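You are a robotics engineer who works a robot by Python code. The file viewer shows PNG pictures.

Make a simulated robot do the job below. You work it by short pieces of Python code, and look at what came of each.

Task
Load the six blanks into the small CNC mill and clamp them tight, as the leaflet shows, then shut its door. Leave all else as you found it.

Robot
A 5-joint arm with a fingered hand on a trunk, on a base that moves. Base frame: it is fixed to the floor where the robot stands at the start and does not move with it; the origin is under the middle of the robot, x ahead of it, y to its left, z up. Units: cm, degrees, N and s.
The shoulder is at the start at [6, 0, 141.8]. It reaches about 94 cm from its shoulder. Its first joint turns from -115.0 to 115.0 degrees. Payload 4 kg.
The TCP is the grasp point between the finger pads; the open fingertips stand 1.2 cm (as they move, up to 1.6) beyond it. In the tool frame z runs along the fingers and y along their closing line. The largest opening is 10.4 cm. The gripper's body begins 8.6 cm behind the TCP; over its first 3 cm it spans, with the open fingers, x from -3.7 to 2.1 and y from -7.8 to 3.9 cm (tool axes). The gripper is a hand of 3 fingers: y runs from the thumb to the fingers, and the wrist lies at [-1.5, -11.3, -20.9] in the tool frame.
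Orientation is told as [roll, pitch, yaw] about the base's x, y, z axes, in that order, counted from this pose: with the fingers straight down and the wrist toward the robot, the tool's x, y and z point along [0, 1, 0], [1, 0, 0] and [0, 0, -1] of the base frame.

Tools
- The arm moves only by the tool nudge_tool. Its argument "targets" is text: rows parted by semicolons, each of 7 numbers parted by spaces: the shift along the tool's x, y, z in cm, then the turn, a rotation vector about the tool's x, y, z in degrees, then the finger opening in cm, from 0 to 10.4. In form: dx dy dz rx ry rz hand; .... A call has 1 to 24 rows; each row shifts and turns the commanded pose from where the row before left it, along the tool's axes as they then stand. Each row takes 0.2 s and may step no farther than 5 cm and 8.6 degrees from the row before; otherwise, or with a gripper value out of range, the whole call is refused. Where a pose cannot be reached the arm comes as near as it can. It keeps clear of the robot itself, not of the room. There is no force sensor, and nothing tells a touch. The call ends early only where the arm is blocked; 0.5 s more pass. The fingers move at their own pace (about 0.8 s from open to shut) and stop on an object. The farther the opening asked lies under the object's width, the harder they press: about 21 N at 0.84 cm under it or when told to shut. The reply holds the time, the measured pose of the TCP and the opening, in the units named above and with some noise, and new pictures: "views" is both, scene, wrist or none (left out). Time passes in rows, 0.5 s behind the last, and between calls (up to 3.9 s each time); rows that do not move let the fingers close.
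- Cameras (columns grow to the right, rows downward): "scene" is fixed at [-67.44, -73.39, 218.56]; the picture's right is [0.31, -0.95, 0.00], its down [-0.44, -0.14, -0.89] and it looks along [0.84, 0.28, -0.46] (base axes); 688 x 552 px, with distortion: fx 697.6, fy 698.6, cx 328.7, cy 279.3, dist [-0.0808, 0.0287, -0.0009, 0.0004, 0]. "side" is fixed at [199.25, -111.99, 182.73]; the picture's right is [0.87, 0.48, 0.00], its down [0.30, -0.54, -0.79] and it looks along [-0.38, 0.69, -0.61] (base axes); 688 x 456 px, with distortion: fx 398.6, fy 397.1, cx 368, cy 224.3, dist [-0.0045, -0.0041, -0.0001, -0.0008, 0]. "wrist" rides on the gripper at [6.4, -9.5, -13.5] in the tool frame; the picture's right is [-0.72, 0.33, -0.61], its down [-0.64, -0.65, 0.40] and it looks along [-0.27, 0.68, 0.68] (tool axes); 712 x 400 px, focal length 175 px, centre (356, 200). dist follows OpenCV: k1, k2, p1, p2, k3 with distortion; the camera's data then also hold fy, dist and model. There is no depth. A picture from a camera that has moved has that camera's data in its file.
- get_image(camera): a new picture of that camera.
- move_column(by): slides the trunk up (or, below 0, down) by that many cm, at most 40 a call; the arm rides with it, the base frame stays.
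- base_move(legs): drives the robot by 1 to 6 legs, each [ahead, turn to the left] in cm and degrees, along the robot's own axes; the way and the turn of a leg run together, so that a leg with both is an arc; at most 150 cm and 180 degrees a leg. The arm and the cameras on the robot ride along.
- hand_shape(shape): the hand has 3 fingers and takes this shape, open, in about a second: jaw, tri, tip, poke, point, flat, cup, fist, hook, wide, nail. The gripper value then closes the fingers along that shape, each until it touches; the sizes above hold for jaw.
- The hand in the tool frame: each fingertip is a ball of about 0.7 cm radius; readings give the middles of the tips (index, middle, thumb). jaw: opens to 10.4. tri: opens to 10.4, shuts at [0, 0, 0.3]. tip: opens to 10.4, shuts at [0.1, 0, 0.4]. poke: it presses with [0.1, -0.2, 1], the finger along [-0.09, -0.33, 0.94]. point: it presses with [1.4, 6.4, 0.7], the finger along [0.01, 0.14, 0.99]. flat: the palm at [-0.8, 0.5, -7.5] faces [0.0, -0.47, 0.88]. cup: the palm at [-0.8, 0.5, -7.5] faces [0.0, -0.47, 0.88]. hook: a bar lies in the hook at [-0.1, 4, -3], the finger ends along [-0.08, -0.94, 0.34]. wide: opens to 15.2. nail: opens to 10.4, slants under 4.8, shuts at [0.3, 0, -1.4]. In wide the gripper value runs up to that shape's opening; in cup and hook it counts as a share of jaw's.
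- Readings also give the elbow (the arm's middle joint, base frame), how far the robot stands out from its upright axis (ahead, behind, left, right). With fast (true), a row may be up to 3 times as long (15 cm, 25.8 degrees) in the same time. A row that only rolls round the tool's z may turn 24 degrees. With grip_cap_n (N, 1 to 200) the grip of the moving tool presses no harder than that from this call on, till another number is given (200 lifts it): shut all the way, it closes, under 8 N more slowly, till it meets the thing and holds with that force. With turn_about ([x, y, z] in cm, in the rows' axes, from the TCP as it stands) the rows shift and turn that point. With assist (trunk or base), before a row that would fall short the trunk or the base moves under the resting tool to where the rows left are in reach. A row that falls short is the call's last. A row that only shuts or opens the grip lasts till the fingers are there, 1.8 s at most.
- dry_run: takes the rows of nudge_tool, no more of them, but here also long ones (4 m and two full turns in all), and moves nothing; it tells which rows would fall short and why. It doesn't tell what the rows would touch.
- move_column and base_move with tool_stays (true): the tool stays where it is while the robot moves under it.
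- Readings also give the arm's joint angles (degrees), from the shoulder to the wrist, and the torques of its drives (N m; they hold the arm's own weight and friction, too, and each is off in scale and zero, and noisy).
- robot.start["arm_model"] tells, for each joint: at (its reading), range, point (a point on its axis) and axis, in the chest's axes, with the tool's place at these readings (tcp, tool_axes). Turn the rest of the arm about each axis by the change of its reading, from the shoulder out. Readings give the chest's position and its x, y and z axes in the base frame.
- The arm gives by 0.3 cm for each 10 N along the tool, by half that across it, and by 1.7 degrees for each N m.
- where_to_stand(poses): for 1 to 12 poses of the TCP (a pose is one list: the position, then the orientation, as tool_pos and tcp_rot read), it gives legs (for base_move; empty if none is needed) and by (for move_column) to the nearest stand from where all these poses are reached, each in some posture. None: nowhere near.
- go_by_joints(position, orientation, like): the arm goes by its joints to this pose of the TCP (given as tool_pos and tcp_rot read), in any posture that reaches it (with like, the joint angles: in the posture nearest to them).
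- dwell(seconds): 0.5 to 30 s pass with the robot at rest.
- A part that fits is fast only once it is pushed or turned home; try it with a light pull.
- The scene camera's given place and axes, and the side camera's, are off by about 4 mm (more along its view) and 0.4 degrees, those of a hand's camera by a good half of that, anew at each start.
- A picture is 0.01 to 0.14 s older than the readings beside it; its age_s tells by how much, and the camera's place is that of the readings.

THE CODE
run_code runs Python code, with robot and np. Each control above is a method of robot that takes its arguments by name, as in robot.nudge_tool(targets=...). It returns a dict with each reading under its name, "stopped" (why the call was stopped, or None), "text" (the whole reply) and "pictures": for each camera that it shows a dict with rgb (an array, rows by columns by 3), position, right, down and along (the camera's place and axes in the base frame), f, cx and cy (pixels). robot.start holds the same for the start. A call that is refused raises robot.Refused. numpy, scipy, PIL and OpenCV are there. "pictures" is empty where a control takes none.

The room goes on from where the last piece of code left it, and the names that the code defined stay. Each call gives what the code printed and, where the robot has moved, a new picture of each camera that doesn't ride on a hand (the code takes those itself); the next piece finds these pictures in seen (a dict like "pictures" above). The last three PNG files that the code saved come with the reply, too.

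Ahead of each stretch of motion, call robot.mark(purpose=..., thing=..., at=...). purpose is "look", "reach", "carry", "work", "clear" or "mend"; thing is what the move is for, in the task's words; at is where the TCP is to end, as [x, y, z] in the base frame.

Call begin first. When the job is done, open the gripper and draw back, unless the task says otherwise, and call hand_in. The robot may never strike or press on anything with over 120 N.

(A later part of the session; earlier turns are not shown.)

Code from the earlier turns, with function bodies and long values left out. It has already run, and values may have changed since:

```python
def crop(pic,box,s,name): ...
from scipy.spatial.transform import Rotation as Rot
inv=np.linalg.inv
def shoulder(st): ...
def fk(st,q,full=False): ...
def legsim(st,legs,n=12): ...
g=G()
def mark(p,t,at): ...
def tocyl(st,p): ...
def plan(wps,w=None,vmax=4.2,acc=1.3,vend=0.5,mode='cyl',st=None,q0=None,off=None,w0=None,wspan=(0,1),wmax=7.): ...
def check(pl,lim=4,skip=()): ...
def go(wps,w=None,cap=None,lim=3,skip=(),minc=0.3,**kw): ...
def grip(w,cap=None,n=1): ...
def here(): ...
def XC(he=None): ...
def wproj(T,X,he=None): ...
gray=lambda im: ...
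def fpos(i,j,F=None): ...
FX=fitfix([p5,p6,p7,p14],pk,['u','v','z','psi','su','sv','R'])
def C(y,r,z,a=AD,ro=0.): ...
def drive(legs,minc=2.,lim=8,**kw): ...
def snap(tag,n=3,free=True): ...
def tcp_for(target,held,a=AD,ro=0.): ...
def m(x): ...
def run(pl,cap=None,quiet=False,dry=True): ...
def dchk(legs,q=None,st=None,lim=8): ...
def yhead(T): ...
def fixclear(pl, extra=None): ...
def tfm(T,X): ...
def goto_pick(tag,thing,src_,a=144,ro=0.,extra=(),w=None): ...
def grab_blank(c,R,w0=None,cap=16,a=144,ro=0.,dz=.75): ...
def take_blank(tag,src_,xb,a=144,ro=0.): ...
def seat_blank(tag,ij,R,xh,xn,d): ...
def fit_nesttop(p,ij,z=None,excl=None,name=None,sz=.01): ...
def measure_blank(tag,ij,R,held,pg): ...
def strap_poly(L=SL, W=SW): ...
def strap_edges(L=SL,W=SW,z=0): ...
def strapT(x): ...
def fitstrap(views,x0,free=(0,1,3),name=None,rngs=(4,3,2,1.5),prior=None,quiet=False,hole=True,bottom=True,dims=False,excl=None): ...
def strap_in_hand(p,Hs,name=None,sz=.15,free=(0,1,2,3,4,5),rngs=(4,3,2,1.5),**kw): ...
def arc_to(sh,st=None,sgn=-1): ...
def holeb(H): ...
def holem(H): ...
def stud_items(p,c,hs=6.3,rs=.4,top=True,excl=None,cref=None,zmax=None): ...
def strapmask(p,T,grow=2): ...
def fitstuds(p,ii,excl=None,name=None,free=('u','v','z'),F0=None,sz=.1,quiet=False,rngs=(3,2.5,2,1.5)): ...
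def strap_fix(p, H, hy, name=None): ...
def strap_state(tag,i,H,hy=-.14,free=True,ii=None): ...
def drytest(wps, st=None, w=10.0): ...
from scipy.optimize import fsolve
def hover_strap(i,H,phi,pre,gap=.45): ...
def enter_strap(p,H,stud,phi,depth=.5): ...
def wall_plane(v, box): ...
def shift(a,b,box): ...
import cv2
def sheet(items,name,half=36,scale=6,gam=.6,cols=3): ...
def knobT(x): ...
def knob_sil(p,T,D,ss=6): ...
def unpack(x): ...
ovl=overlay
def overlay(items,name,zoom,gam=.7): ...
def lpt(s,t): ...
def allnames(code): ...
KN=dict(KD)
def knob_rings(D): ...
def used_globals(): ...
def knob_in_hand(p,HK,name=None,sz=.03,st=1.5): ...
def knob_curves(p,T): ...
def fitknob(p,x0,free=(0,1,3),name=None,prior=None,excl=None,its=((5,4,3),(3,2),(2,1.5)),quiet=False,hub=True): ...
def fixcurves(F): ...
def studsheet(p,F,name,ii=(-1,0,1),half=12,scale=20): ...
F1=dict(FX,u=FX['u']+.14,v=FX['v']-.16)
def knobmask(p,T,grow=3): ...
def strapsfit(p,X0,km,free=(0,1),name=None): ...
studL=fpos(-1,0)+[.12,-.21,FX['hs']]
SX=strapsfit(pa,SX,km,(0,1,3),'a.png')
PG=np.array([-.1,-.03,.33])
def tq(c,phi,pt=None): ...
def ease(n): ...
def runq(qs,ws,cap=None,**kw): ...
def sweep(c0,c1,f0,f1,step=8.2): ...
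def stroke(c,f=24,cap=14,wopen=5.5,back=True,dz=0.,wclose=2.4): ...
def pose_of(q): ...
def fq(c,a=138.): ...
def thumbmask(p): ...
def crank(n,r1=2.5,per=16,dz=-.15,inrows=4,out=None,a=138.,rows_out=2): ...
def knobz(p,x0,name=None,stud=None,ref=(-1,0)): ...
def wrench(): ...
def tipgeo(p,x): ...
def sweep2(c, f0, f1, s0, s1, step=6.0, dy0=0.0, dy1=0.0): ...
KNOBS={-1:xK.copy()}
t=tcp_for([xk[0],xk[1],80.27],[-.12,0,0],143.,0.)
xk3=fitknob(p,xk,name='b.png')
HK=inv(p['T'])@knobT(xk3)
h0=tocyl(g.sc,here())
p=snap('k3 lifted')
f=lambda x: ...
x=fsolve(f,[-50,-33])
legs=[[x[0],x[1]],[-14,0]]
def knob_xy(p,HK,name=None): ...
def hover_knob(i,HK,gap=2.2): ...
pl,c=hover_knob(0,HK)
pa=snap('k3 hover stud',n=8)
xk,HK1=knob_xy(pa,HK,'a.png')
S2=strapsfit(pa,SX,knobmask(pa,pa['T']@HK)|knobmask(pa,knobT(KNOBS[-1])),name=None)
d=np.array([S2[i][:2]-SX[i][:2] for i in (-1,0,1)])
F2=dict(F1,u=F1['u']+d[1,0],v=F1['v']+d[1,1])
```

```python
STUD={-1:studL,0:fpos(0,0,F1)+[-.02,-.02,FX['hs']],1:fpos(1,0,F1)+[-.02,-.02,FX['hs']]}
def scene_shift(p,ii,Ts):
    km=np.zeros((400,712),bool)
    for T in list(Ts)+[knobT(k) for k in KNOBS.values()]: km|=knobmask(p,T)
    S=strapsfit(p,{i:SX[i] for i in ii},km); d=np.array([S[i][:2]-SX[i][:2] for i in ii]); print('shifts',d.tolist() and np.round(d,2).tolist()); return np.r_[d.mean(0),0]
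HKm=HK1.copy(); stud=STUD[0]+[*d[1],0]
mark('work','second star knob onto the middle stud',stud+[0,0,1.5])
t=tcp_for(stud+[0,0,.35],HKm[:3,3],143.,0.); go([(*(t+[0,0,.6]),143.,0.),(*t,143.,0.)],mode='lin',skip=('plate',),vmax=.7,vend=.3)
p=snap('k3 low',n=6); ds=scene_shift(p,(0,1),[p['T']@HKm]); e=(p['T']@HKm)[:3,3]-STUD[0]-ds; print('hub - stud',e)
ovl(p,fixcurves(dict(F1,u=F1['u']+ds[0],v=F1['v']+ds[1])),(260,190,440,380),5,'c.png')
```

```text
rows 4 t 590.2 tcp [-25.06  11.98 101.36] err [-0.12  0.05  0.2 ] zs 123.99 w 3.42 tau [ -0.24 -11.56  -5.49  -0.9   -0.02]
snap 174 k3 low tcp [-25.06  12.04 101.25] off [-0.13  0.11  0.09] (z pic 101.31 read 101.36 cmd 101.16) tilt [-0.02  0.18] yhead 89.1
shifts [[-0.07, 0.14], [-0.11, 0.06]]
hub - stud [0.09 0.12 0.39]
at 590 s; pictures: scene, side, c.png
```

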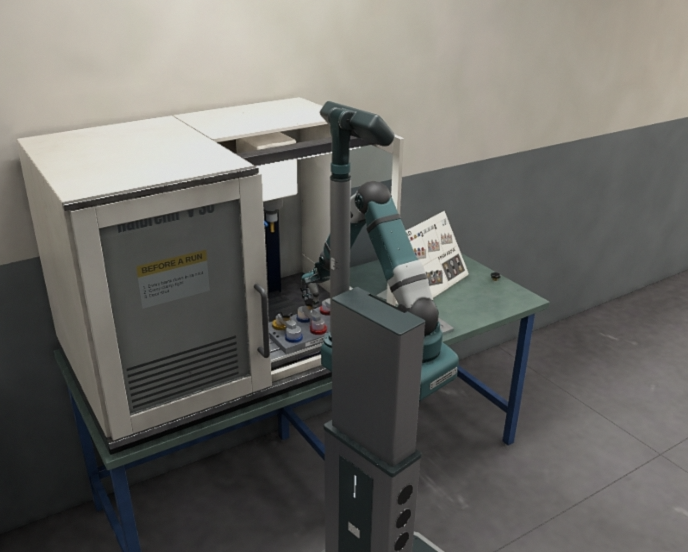

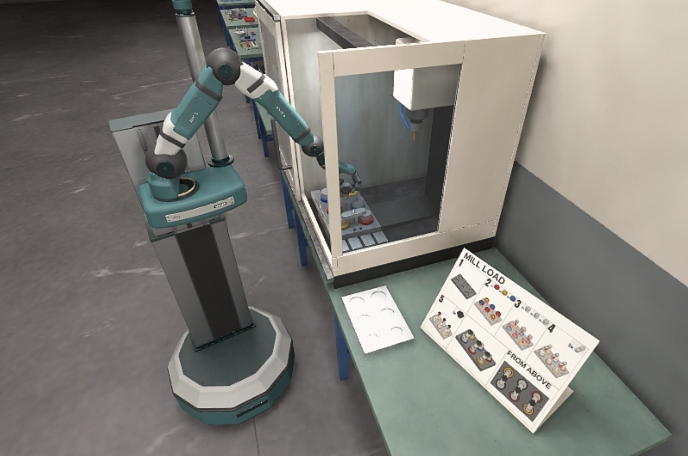

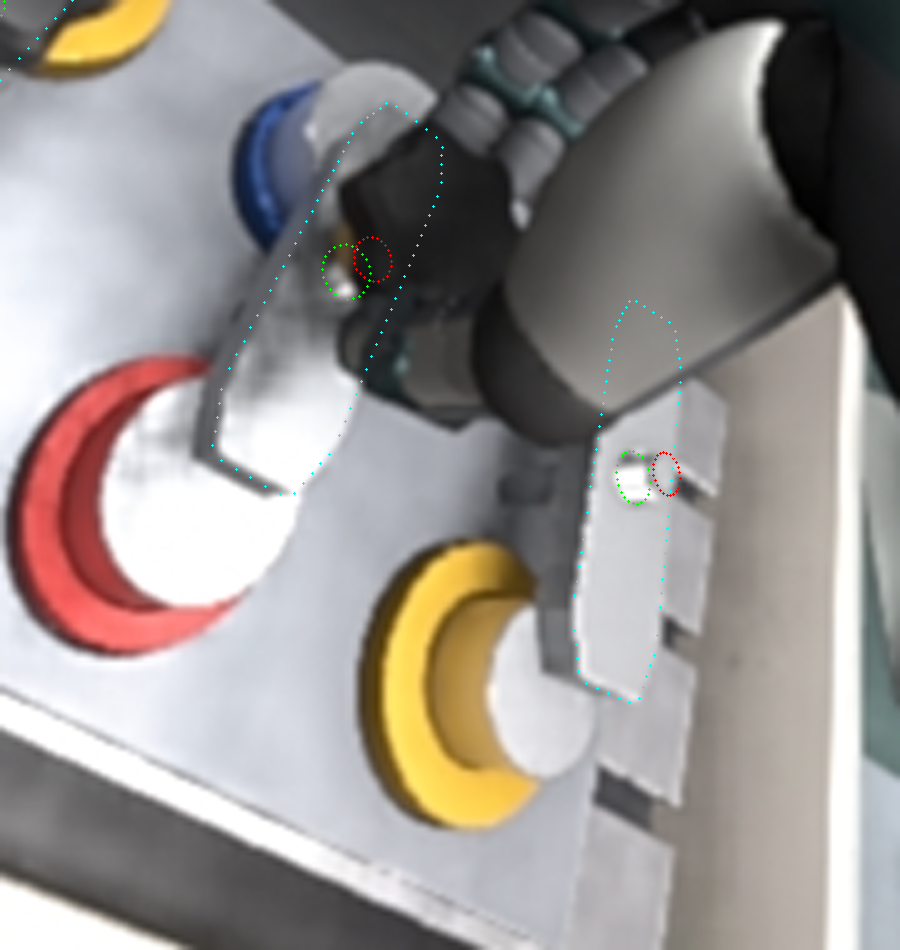

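```python
TAU0=g.tau.copy(); a_,r_=g.qc[1:4].sum(),g.qc[4]; h_=here()
go([(*(h_+[-.08,-.08,-.25]),a_,r_),(*(h_+[-.08,-.08,-1.05]),a_,r_)],mode='lin',skip=('plate',),vmax=.3,vend=.22)
p=snap('k3 on stud',n=6,free=False); print(g.tips.tolist(),'wrench',wrench()); xk,HK2=knob_xy(p,HKm,'a.png'); ds=scene_shift(p,(0,1),[p['T']@HKm]); print('hub - stud',xk[:3]-STUD[0]-ds)
```

```text
rows 4 t 591.1 tcp [-25.01  11.85 100.45] err [ 0.01 -0.    0.34] zs 124.06 w 3.45 tau [ -0.54 -10.24  -5.2   -0.7    0.  ]
snap 175 k3 on stud tcp [-25.1   11.99 100.5 ] off [-0.08  0.14  0.39] (z pic 100.52 read 100.45 cmd 100.11) tilt [-0.13  0.17] yhead 89.2
[[0.54, 2.26, 0.3], [-1.16, 2.43, 0.37], [0.0, -2.61, 0.29]] wrench [ 0.57 -0.62  2.51  0.02]
fit [-25.04  11.95  10.64] sd [0.02 0.02 0.98] n [3, 4, 3, 16, 4, 6, 0, 10] med 0.22
in hand [-0.07 -0.05  2.22]
shifts [[-0.03, 0.23], [-0.01, 0.11]]
hub - stud [-0.04 -0.03 -0.36]
at 591 s; pictures: scene, side, a.png
```

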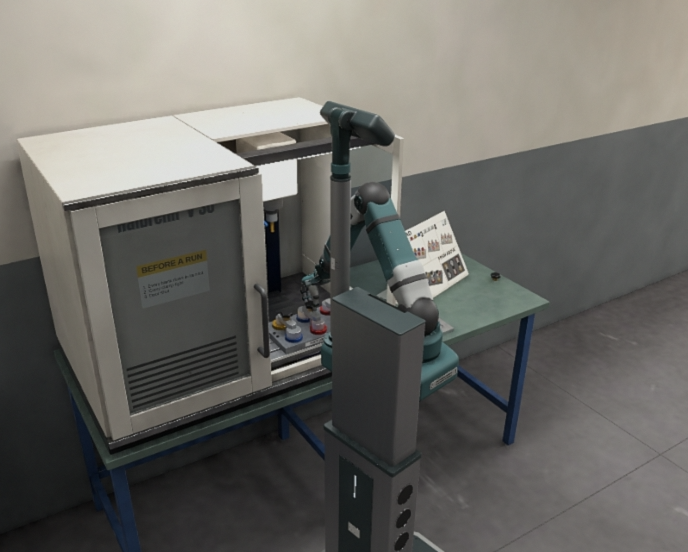

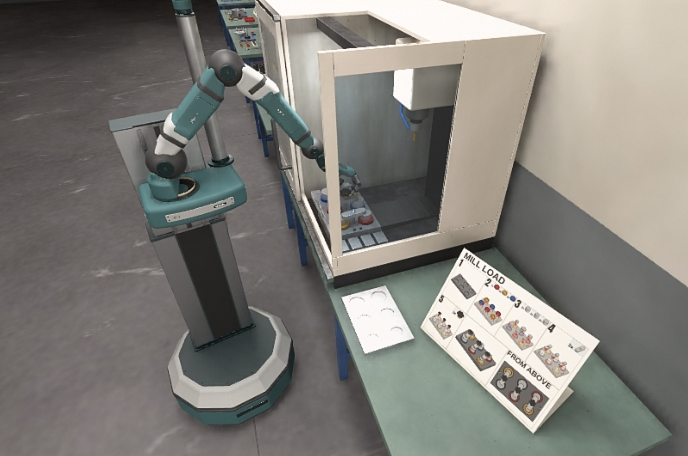

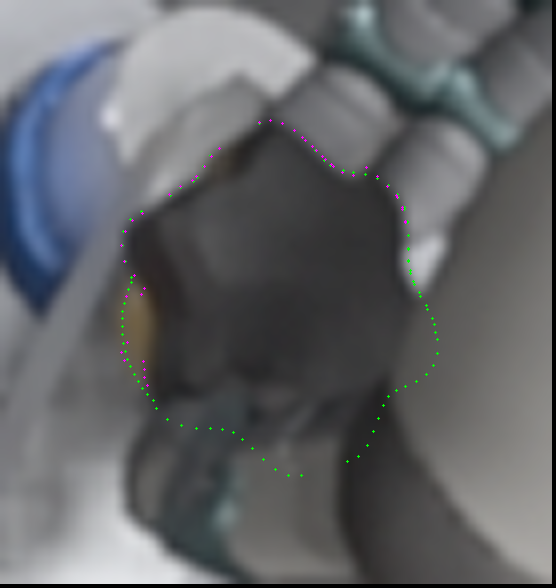

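```python
cc=(fk(g.sc,g.qc)@[*PG,1])[:3]; print(cc)
mark('work','second star knob: screw it on',here())
runq([tq(cc+[0,0,-.15*min(1,.5+2*s)],20*s) for s in ease(6)],[2.4]*6)
p=snap('k3 twist1',n=6,free=False); print(g.tips.tolist(),'wrench',wrench())
def knobz(p,x0,name=None,i=None):
    i=g.ki if i is None else i; stud=STUD[i]; x=np.array(x0,float); cam=(p['T']@XC())[:3,3]; ref=[k for k in (i,i+1) if k<=1]
    km=knobmask(p,knobT(x))
    for k,v in KNOBS.items():
        if k!=i: km|=knobmask(p,knobT(v))
    S=strapsfit(p,{k:SX[k] for k in ref},km); d=np.mean([S[k][:2]-SX[k][:2] for k in ref],0)
    for it in range(3):
        x=fitknob(p,x,free=(0,1,3),name=name if it==2 else None,quiet=True,its=((3,2),(2,1.5)))
        e=x[:2]-cam[:2]; k=(cam[2]-x[2]-2)/np.linalg.norm(e); e/=np.linalg.norm(e); rel=x[:2]-d-stud[:2]; x[2]+=k*(rel@e); x[:2]-=e*(rel@e)
    print('knob',x[:4],'scene shift',d,'across %.2f'%np.cross([*e,0],[*rel,0])[2]); return x
g.ki=0; x1=knobz(p,[*xk[:2],98.22,xk[3]-26],'a.png'); tipgeo(p,x1)
```

```text
[-24.92  11.82  99.78]
rows 6 t 592.6 tcp [-24.88  11.81 100.4 ] err [ 0.01 -0.03  0.42] zs 124.05 w 3.56 tau [-0.82 -9.73 -3.67 -0.36  0.05]
snap 176 k3 twist1 tcp [-24.94  11.92 100.42] off [-0.05  0.08  0.45] (z pic 100.43 read 100.40 cmd 99.98) tilt [-17.32   8.77] yhead 63.4
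[[0.58, 2.33, 0.45], [-1.12, 2.34, 0.37], [0.0, -2.61, 0.29]] wrench [1.31 1.2  2.66 0.16]
knob [-25.03  11.99  98.21 -16.15] scene shift [0.   0.15] across 0.07
   index r 2.38  from crest -26  h 2.00
   middle r 2.54  from crest -5  h 1.49
   thumb r 2.63  from crest 20  h 1.94
at 593 s; pictures: scene, side, a.png
```

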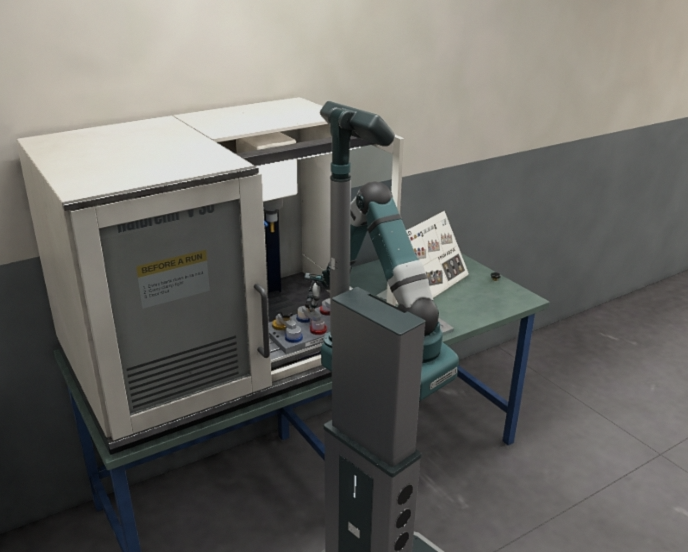

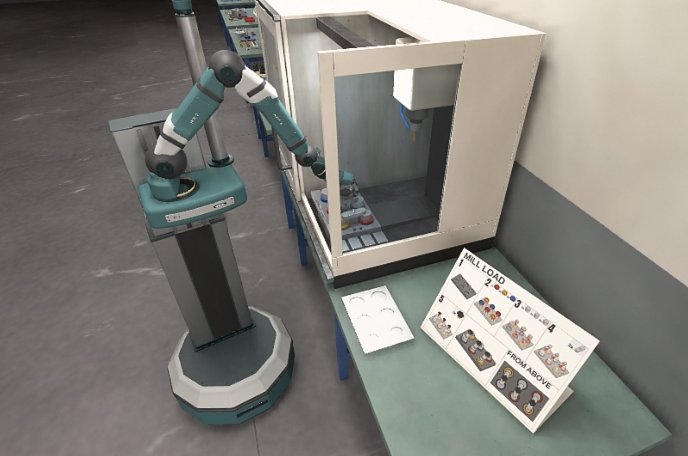

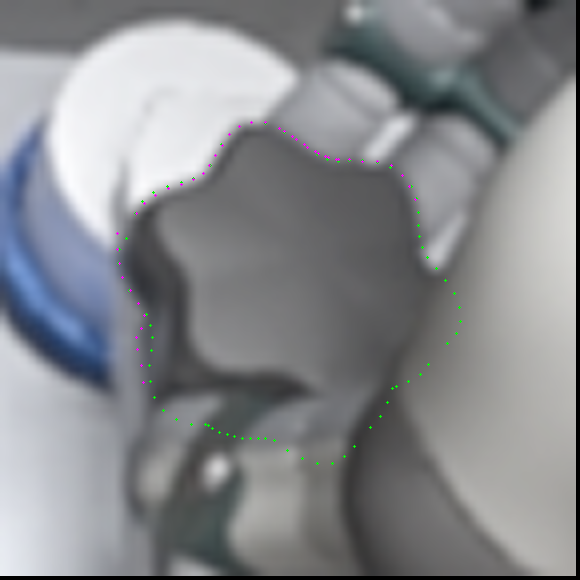

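```python
g.hold=None; PT=np.array([.02,-5.45,.25]); KC=np.array([-24.94,11.85]); g.crank=dict(z=100.15); WO=9.5
def orbit(cur,n,r1=2.6,per=16,dz=-.15,inrows=3,out=None,rows_out=2,a=143.):
    d=cur[:2]-KC; a0_=np.arctan2(d[1],d[0]); r0_=np.linalg.norm(d); qs=[]
    for k in range(1,n+1):
        an=a0_-2*np.pi*k/per; r=r1+(r0_-r1)*max(0,1-k/inrows)**1.5; z=g.crank['z']+dz*k/per+(cur[2]-g.crank['z'])*max(0,1-k/inrows)
        if out and k>n-rows_out: r=r1+(out-r1)*(k-n+rows_out)/rows_out
        qs.append(fq([*(KC+r*np.array([np.cos(an),np.sin(an)])),z],a))
    g.crank['z']+=dz*n/per; print('ends at angle %.0f'%(np.degrees(an)%360)); return qs
def to_crank(f0,n=5):
    c0=(fk(g.sc,g.qc)@[*PG,1])[:3]; h=np.radians(yhead(fk(g.sc,tq(c0,0.))))+np.pi; st_=np.array([*(KC+3.4*np.array([np.cos(h),np.sin(h)])),g.crank['z']]); c1_=(fk(g.sc,fq(st_,143.))@[*PG,1])[:3]
    qs=[g.qc.copy()]
    for s in ease(n): qs.append(tq(c0+(c1_-c0)*[s**1.5,s**1.5,min(1,2*s)],f0*(1-s)))
    return qs,st_
qs,st_=to_crank(20); qs+=orbit(st_,18); runq(qs,[WO]*len(qs)); print(g.tips.tolist(),'wrench',wrench())
p=snap('k3 crank1',n=6,free=False); x2=knobz(p,[*x1[:2],98.08,x1[3]],'b.png'); tipgeo(p,x2); ovl(p,[],(250,170,430,350),5,'a.png',.7)
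```

```text
ends at angle 224
rows 24 t 598.7 tcp [-26.99  15.4  100.44] err [-0.11 -0.09  0.21] zs 124.05 w 9.35 tau [  0.03 -12.69  -6.21  -1.05  -0.05]
[[0.67, 5.44, 0.41], [-1.12, 5.35, 0.36], [0.21, -5.5, 0.3]] wrench [-0.52  0.28 -2.07 -0.03]
snap 177 k3 crank1 tcp [-27.01  15.43 100.44] off [-0.13 -0.06  0.21] (z pic 100.44 read 100.44 cmd 100.23) tilt [-0.03 -0.01] yhead 91.1
knob [-25.15  11.85  98.2   -1.93] scene shift [-0.18  0.06] across -0.01
   index r 9.39  from crest -12  h 1.83
   middle r 8.99  from crest -23  h 1.88
   thumb r 2.75  from crest -14  h 1.95
at 599 s; pictures: scene, side, b.png, a.png
```

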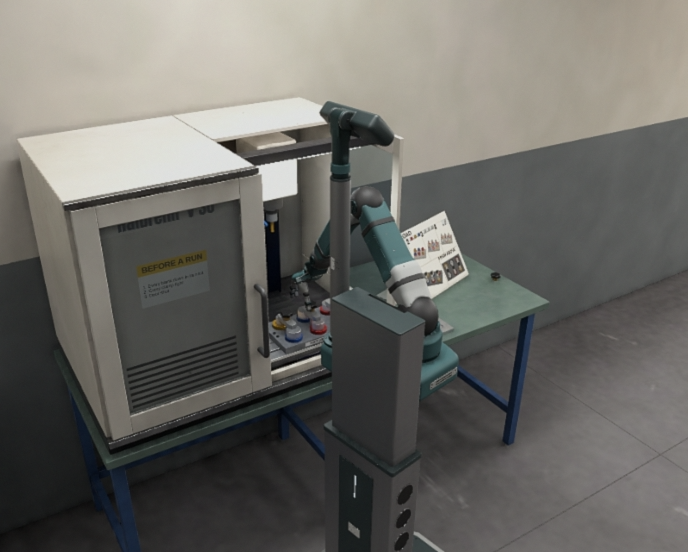

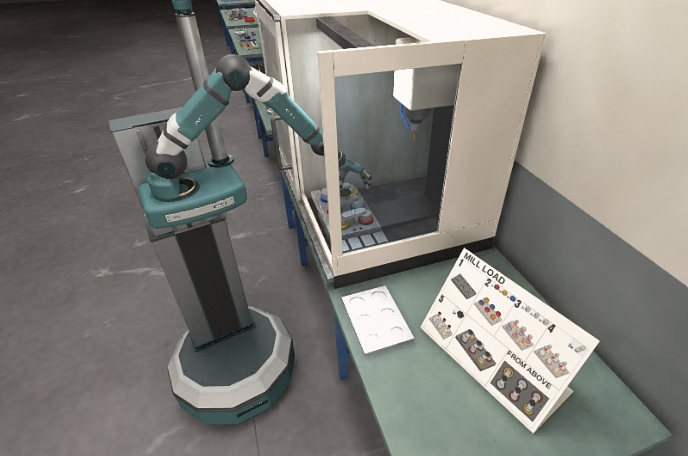

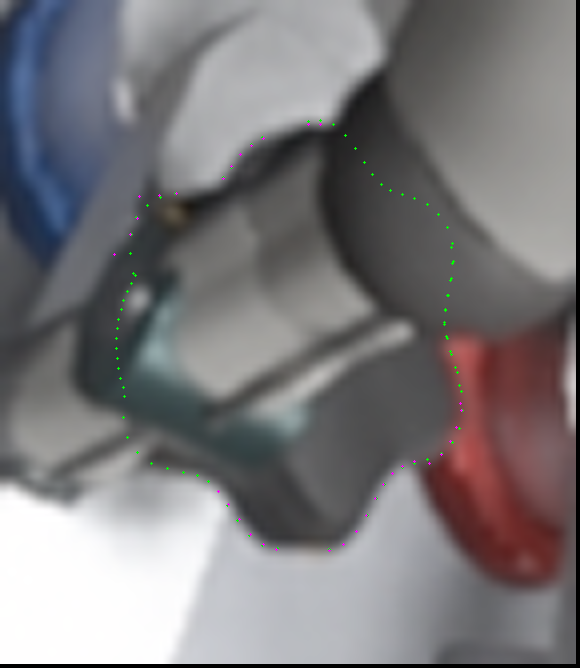

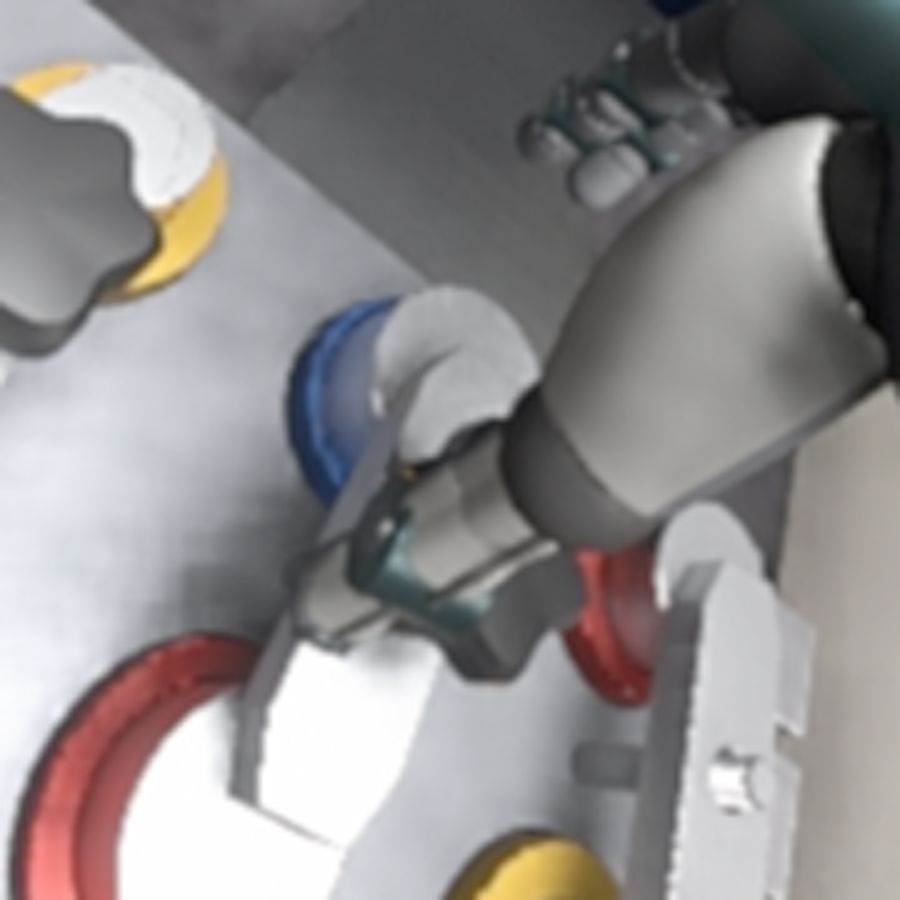

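```python
cur=(fk(g.sc,g.qc)@[*PT,1])[:3]; qs=orbit(cur,24,r1=2.45,inrows=1); runq(qs,[WO]*len(qs)); print(g.tips.tolist(),'wrench',wrench())
p=snap('k3 crank2',n=6,free=False)
def knobz_any(p,z,name='b.png'):
    # try the lobe phases, keep the one whose outline lies on the strongest edges
    G=cv2.GaussianBlur(gray(p['rgb'].astype(np.float32)),(0,0),.7); gm=np.hypot(cv2.Sobel(G,cv2.CV_32F,1,0),cv2.Sobel(G,cv2.CV_32F,0,1)); tm=thumbmask(p); best=None; rs=knob_rings(KN); s0=STUD[g.ki]+g.ds
    for th in range(0,60,6):
        T=knobT([s0[0],s0[1],z,th]); P=np.vstack([np.array(wproj(p['T'],tfm(T,rs[r_][idx]))) for r_,idx in knob_sil(p,T,KN) if r_<3]).round().astype(int); ok=~tm[P[:,1],P[:,0]]; sc=np.sqrt(gm[P[ok,1],P[ok,0]]).mean()
        if best is None or sc>best[0]: best=(sc,th)
    return knobz(p,[s0[0],s0[1],z,best[1]],name)
g.ds=np.array([-.1,.1,0]); x3=knobz_any(p,97.9); tipgeo(p,x3); ovl(p,[],(230,170,430,370),4,'a.png',.7)
```

```text
ends at angle 44
rows 24 t 604.0 tcp [-23.08  19.06 100.42] err [-0.17  0.06  0.41] zs 124.15 w 9.1 tau [ -0.67 -12.44  -4.55   0.32  -0.01]
[[0.67, 5.44, 0.41], [-1.12, 5.35, 0.36], [-0.16, -4.83, 0.36]] wrench [ 0.93  7.64 -4.83  0.04]
snap 178 k3 crank2 tcp [-23.16  19.11 100.52] off [-0.25  0.11  0.52] (z pic 100.58 read 100.42 cmd 100.01) tilt [-0.05  0.23] yhead 87.5
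knob [-25.06  11.9   97.81  32.48] scene shift [-0.11  0.17] across -0.08
   index r 12.77  from crest -9  h 2.32
   middle r 12.93  from crest -17  h 2.37
   thumb r 3.02  from crest 20  h 2.33
at 604 s; pictures: scene, side, b.png, a.png
```

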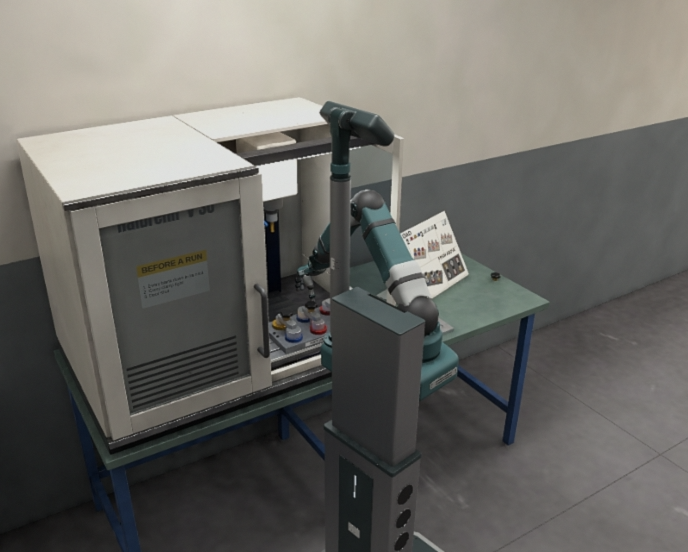

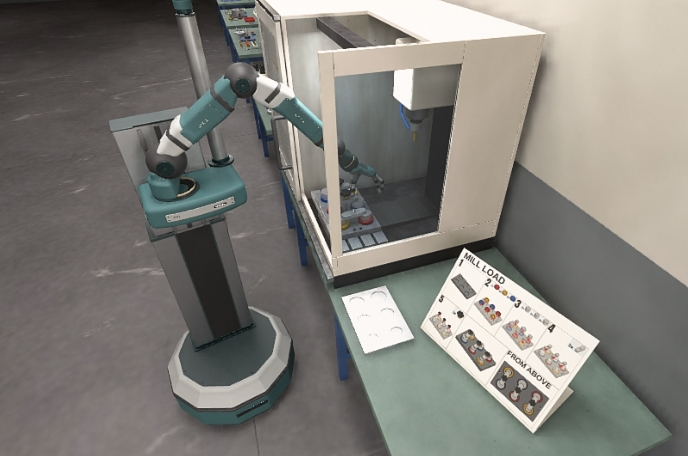

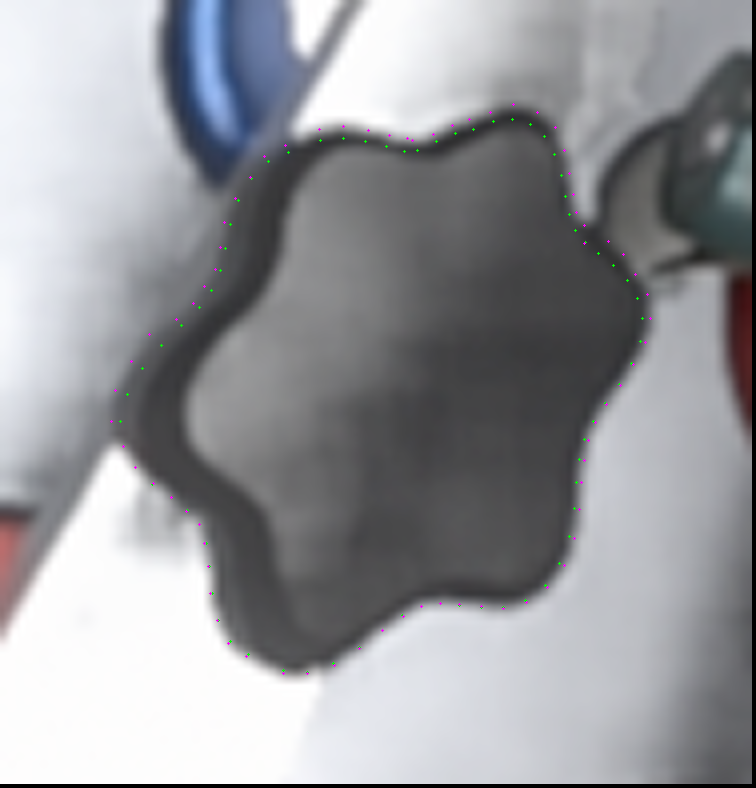

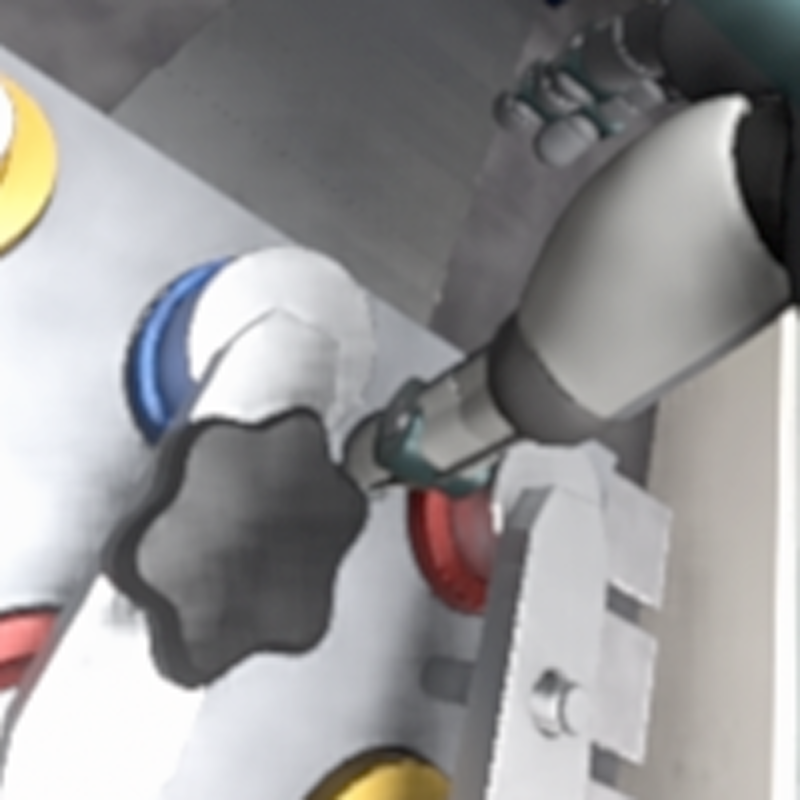

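```python
print(fitknob(p,x3,free=(0,1,2,3),its=((3,2),(2,1.5))))
g.crank['z']-=.22
cur=(fk(g.sc,g.qc)@[*PT,1])[:3]; qs=orbit(cur,22,r1=2.5,inrows=2); runq(qs,[WO]*len(qs)); print(g.tips.tolist(),'wrench',wrench())
p=snap('k3 crank3',n=6,free=False); x4=knobz_any(p,97.7); tipgeo(p,x4); ovl(p,[],(250,170,430,350),5,'a.png',.7)
```

```text
fit [-25.19  11.89  98.2   32.49] sd [0.01 0.01 0.03 0.28] n [6, 40, 3, 26] med 0.14
[-25.19  11.89  98.2   32.49   0.     0.  ]
ends at angle 269
rows 22 t 608.9 tcp [-25.02  14.65  99.84] err [-0.15 -0.15  0.26] zs 124.17 w 9.12 tau [ -0.47 -13.2   -7.07  -1.53   0.03]
[[0.67, 5.44, 0.41], [-1.12, 5.35, 0.36], [0.45, -5.75, 0.24]] wrench [ 0.39 -1.91 -1.97 -0.  ]
snap 179 k3 crank3 tcp [-25.09  14.78  99.93] off [-0.23 -0.02  0.35] (z pic 99.98 read 99.84 cmd 99.58) tilt [ 0.07 -0.08] yhead 89.3
knob [-25.11  11.88  97.88  31.87] scene shift [-0.1   0.05] across 0.05
   index r 8.36  from crest 2  h 1.64
   middle r 8.32  from crest -10  h 1.69
   thumb r 2.89  from crest -12  h 1.82
at 609 s; pictures: scene, side, b.png, a.png
```

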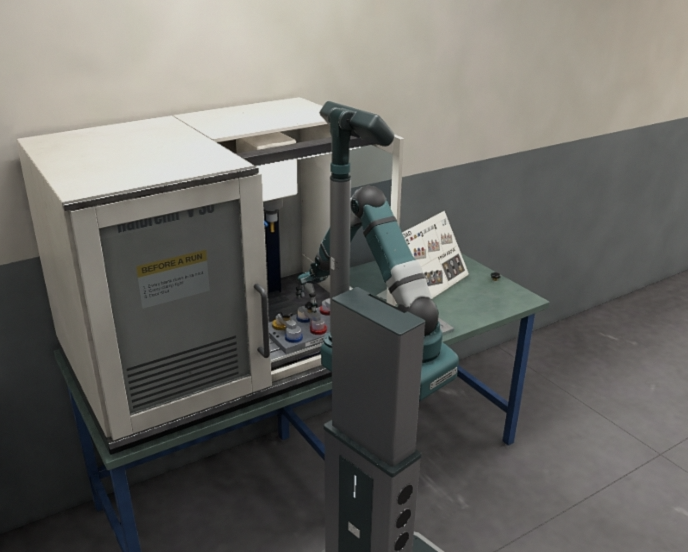

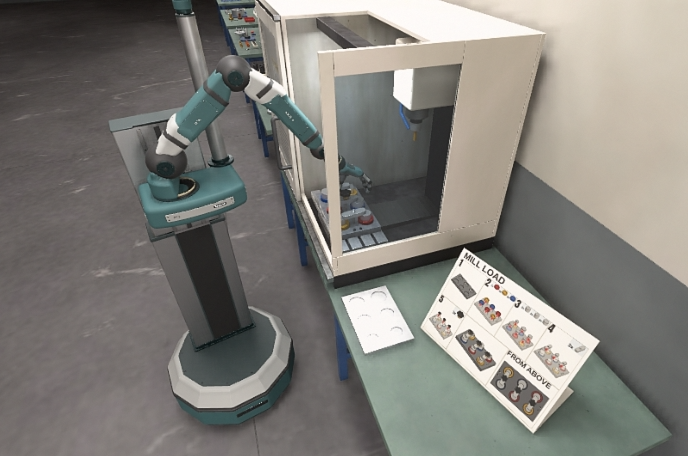

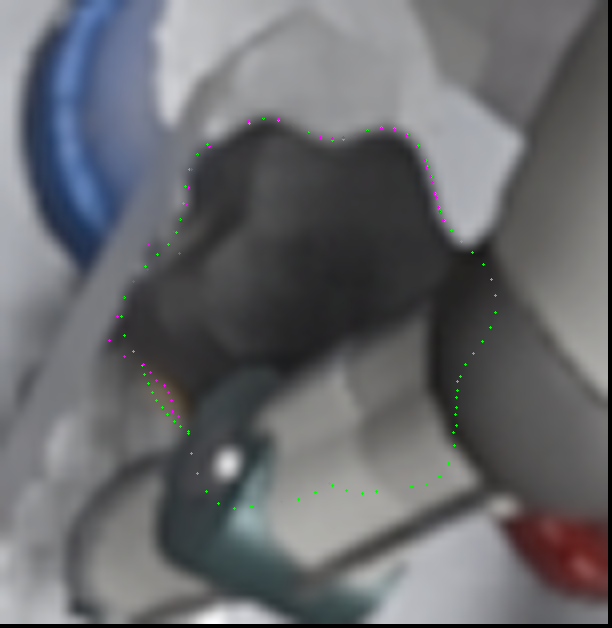

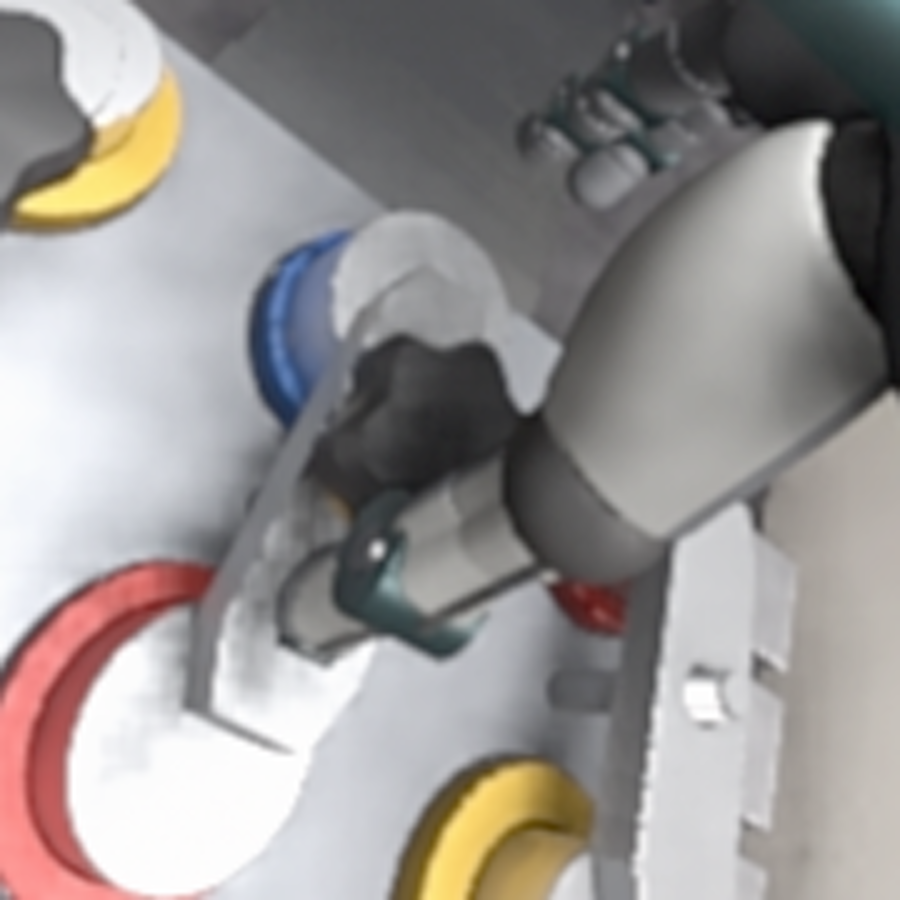

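```python
KC=KC+[.08,.03]
cur=(fk(g.sc,g.qc)@[*PT,1])[:3]; qs=orbit(cur,17,r1=2.2,inrows=1,per=16.4); runq(qs,[WO]*len(qs)); print(g.tips.tolist(),'wrench',wrench())
p=snap('k3 crank4',n=6,free=False); x5=knobz_any(p,97.75); tipgeo(p,x5); ovl(p,[],(250,170,430,350),5,'a.png',.7)
```

```text
ends at angle 254
rows 17 t 612.8 tcp [-25.6   15.14  99.82] err [-0.2  -0.08  0.4 ] zs 124.17 w 9.01 tau [  0.25 -12.44  -7.22  -1.2    0.05]
[[0.67, 5.44, 0.41], [-1.12, 5.35, 0.36], [1.12, -5.57, 0.19]] wrench [-0.66 -1.31 -1.26  0.09]
snap 180 k3 crank4 tcp [-25.71  15.24  99.79] off [-0.32  0.02  0.36] (z pic 99.77 read 99.82 cmd 99.42) tilt [0.01 0.06] yhead 89.9
knob [-25.01  11.98  97.61  35.3 ] scene shift [-0.03  0.17] across 0.01
   index r 8.81  from crest 4  h 1.78
   middle r 8.62  from crest -8  h 1.83
   thumb r 2.95  from crest 16  h 1.98
at 613 s; pictures: scene, side, b.png, a.png
```

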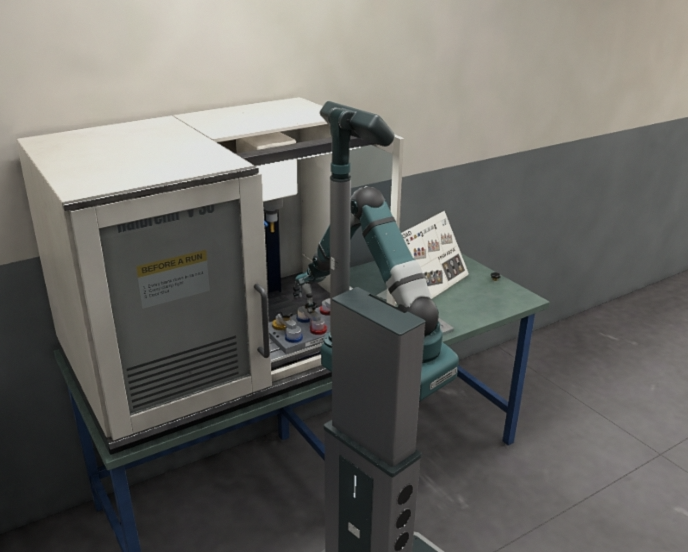

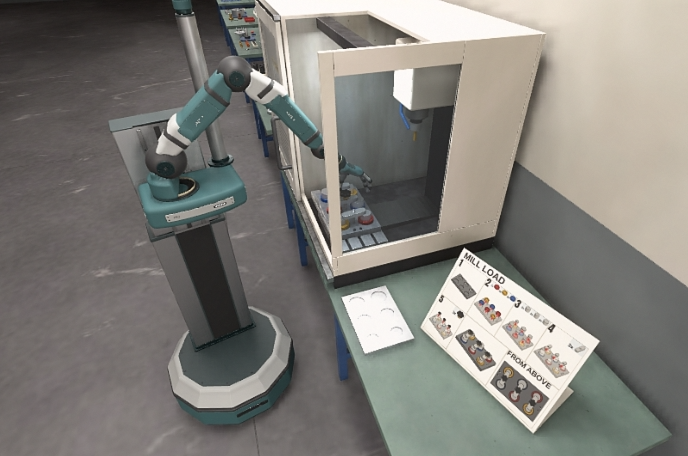

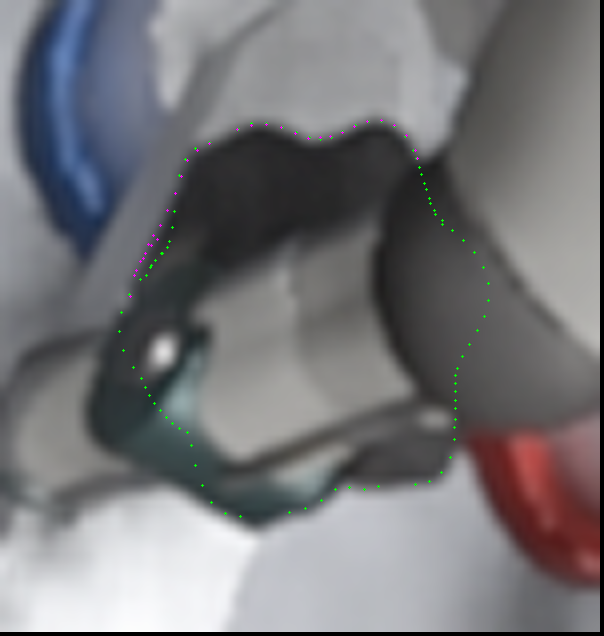

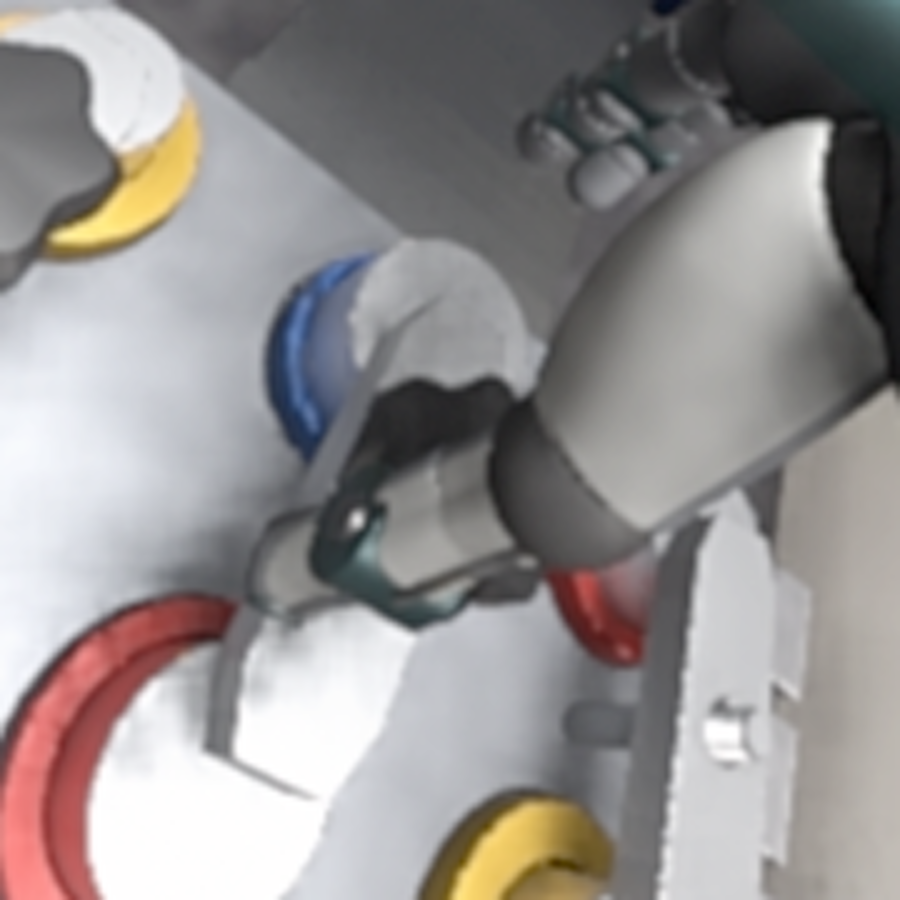

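```python
def from_crank(cT,f1,n=7,w=6.4):
    cur=(fk(g.sc,g.qc)@[*PT,1])[:3]; d=cur[:2]-KC; o=np.array([*(KC+3.6*d/np.linalg.norm(d)),cur[2]]); q0=fq(o,143.); c0=(fk(g.sc,q0)@[*PG,1])[:3]; qs=[q0]; ws=[WO]
    for s in ease(n):
        k=min(1,1.6*s); qs.append(tq(c0+(cT-c0)*k,f1*s)); ws.append(WO+(w-WO)*max(0,min(1,1.6*s-.35)))
    return qs,ws
cT=np.array([-24.9,11.85,99.2]); mark('work','second star knob: tighten it',cT)
qs,ws=from_crank(cT,-26); runq(qs,ws)
p=snap('k3 tighten0',n=6); x6=knobz_any(p,97.7); tipgeo(p,x6); print(g.tips.tolist(),(inv(p['T'])@knobT(x6)@[0,0,1.85,1])[:3]); ovl(p,[],(290,190,400,300),8,'a.png',.7)
```

```text
rows 8 t 614.9 tcp [-25.27  11.69  99.72] err [-0.16 -0.06  0.27] zs 124.17 w 5.84 tau [ -0.36 -11.11  -5.06  -0.68   0.05]
snap 181 k3 tighten0 tcp [-25.35  11.72  99.6 ] off [-0.23 -0.03  0.15] (z pic 99.72 read 99.72 cmd 99.45) tilt [21.14 13.51] yhead 122.1
knob [-25.11  11.8   97.73  34.75] scene shift [-0.15  0.01] across -0.02
   index r 3.79  from crest -23  h 1.28
   middle r 3.96  from crest 13  h 2.00
   thumb r 3.34  from crest 25  h 1.58
[[0.59, 3.68, 0.39], [-1.13, 3.79, 0.42], [0.02, -3.4, 0.29]] [-0.21 -0.06  0.12]
at 615 s; pictures: scene, side, b.png, a.png
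```

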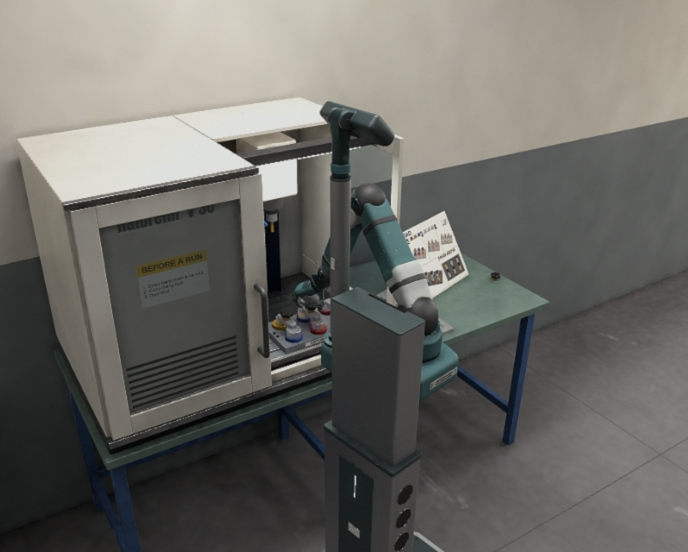

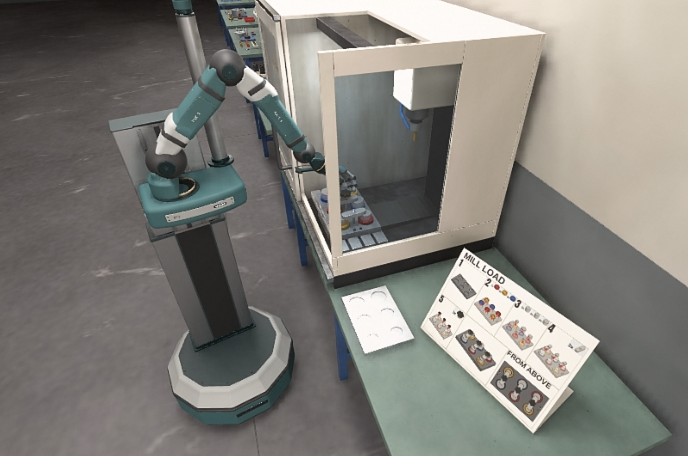

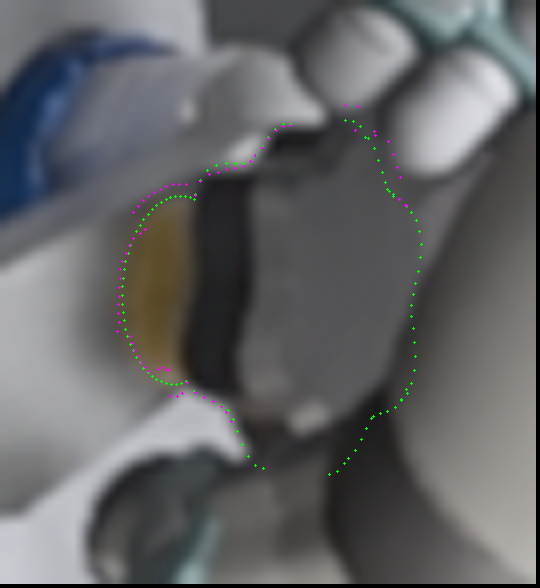

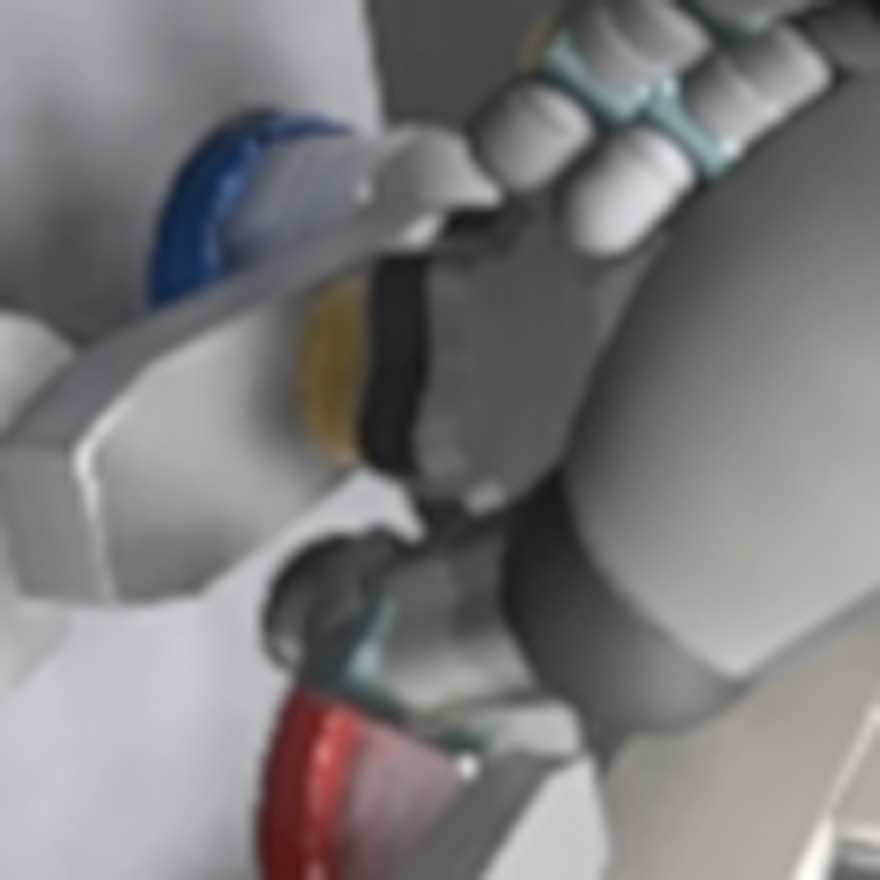

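```python
cT=cT+[.06,-.03,.1]; TAU0=g.tau.copy()
def tstep(f0,f1,s0,s1,x,tag,first=False,guess=None,step=6.):
    qs=([g.qc.copy()] if first else [])+sweep2(cT,f0,f1,s0,s1,step=step); h0_=yhead(fk(g.sc,g.qc)); runq(qs,[1.5]*len(qs),cap=200); W=wrench(); dh=yhead(fk(g.sc,g.qc))-h0_
    p=snap(tag,n=6,free=False); xn=knobz_any(p,x[2]); print(g.tips.tolist(),'wrench',W,'hand turned %.0f, knob %.0f (mod 60)'%(dh,-((x[3]-xn[3]+5)%60-5))); tipgeo(p,xn); print('knob in tool',(inv(p['T'])@knobT(xn)@[0,0,1.8,1])[:3]); return p,xn
p,x7=tstep(-26,-2,0,.15,x6,'k3 tighten1',first=True,step=7.5)
```

```text
rows 8 t 617.5 tcp [-24.99  11.87  99.65] err [-0.19  0.02  0.02] zs 124.14 w 3.18 tau [  2.63 -13.26  -5.81  -0.96  -0.07]
snap 182 k3 tighten1 tcp [-25.06  11.91  99.67] off [-0.26  0.06  0.04] (z pic 99.68 read 99.65 cmd 99.63) tilt [2.11 0.4 ] yhead 92.0
knob [-25.13  11.82  97.73   5.78] scene shift [-0.14  0.01] across 0.01
[[0.62, 2.3, 0.36], [-1.23, 2.24, 0.39], [0.13, -2.5, 0.31]] wrench [-5.2   1.11 -4.23  0.07] hand turned -30, knob -29 (mod 60)
   index r 2.45  from crest -21  h 1.57
   middle r 2.67  from crest -3  h 1.60
   thumb r 2.41  from crest 25  h 1.61
knob in tool [ 0.07 -0.09  0.13]
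at 617 s; pictures: scene, side, b.png
```

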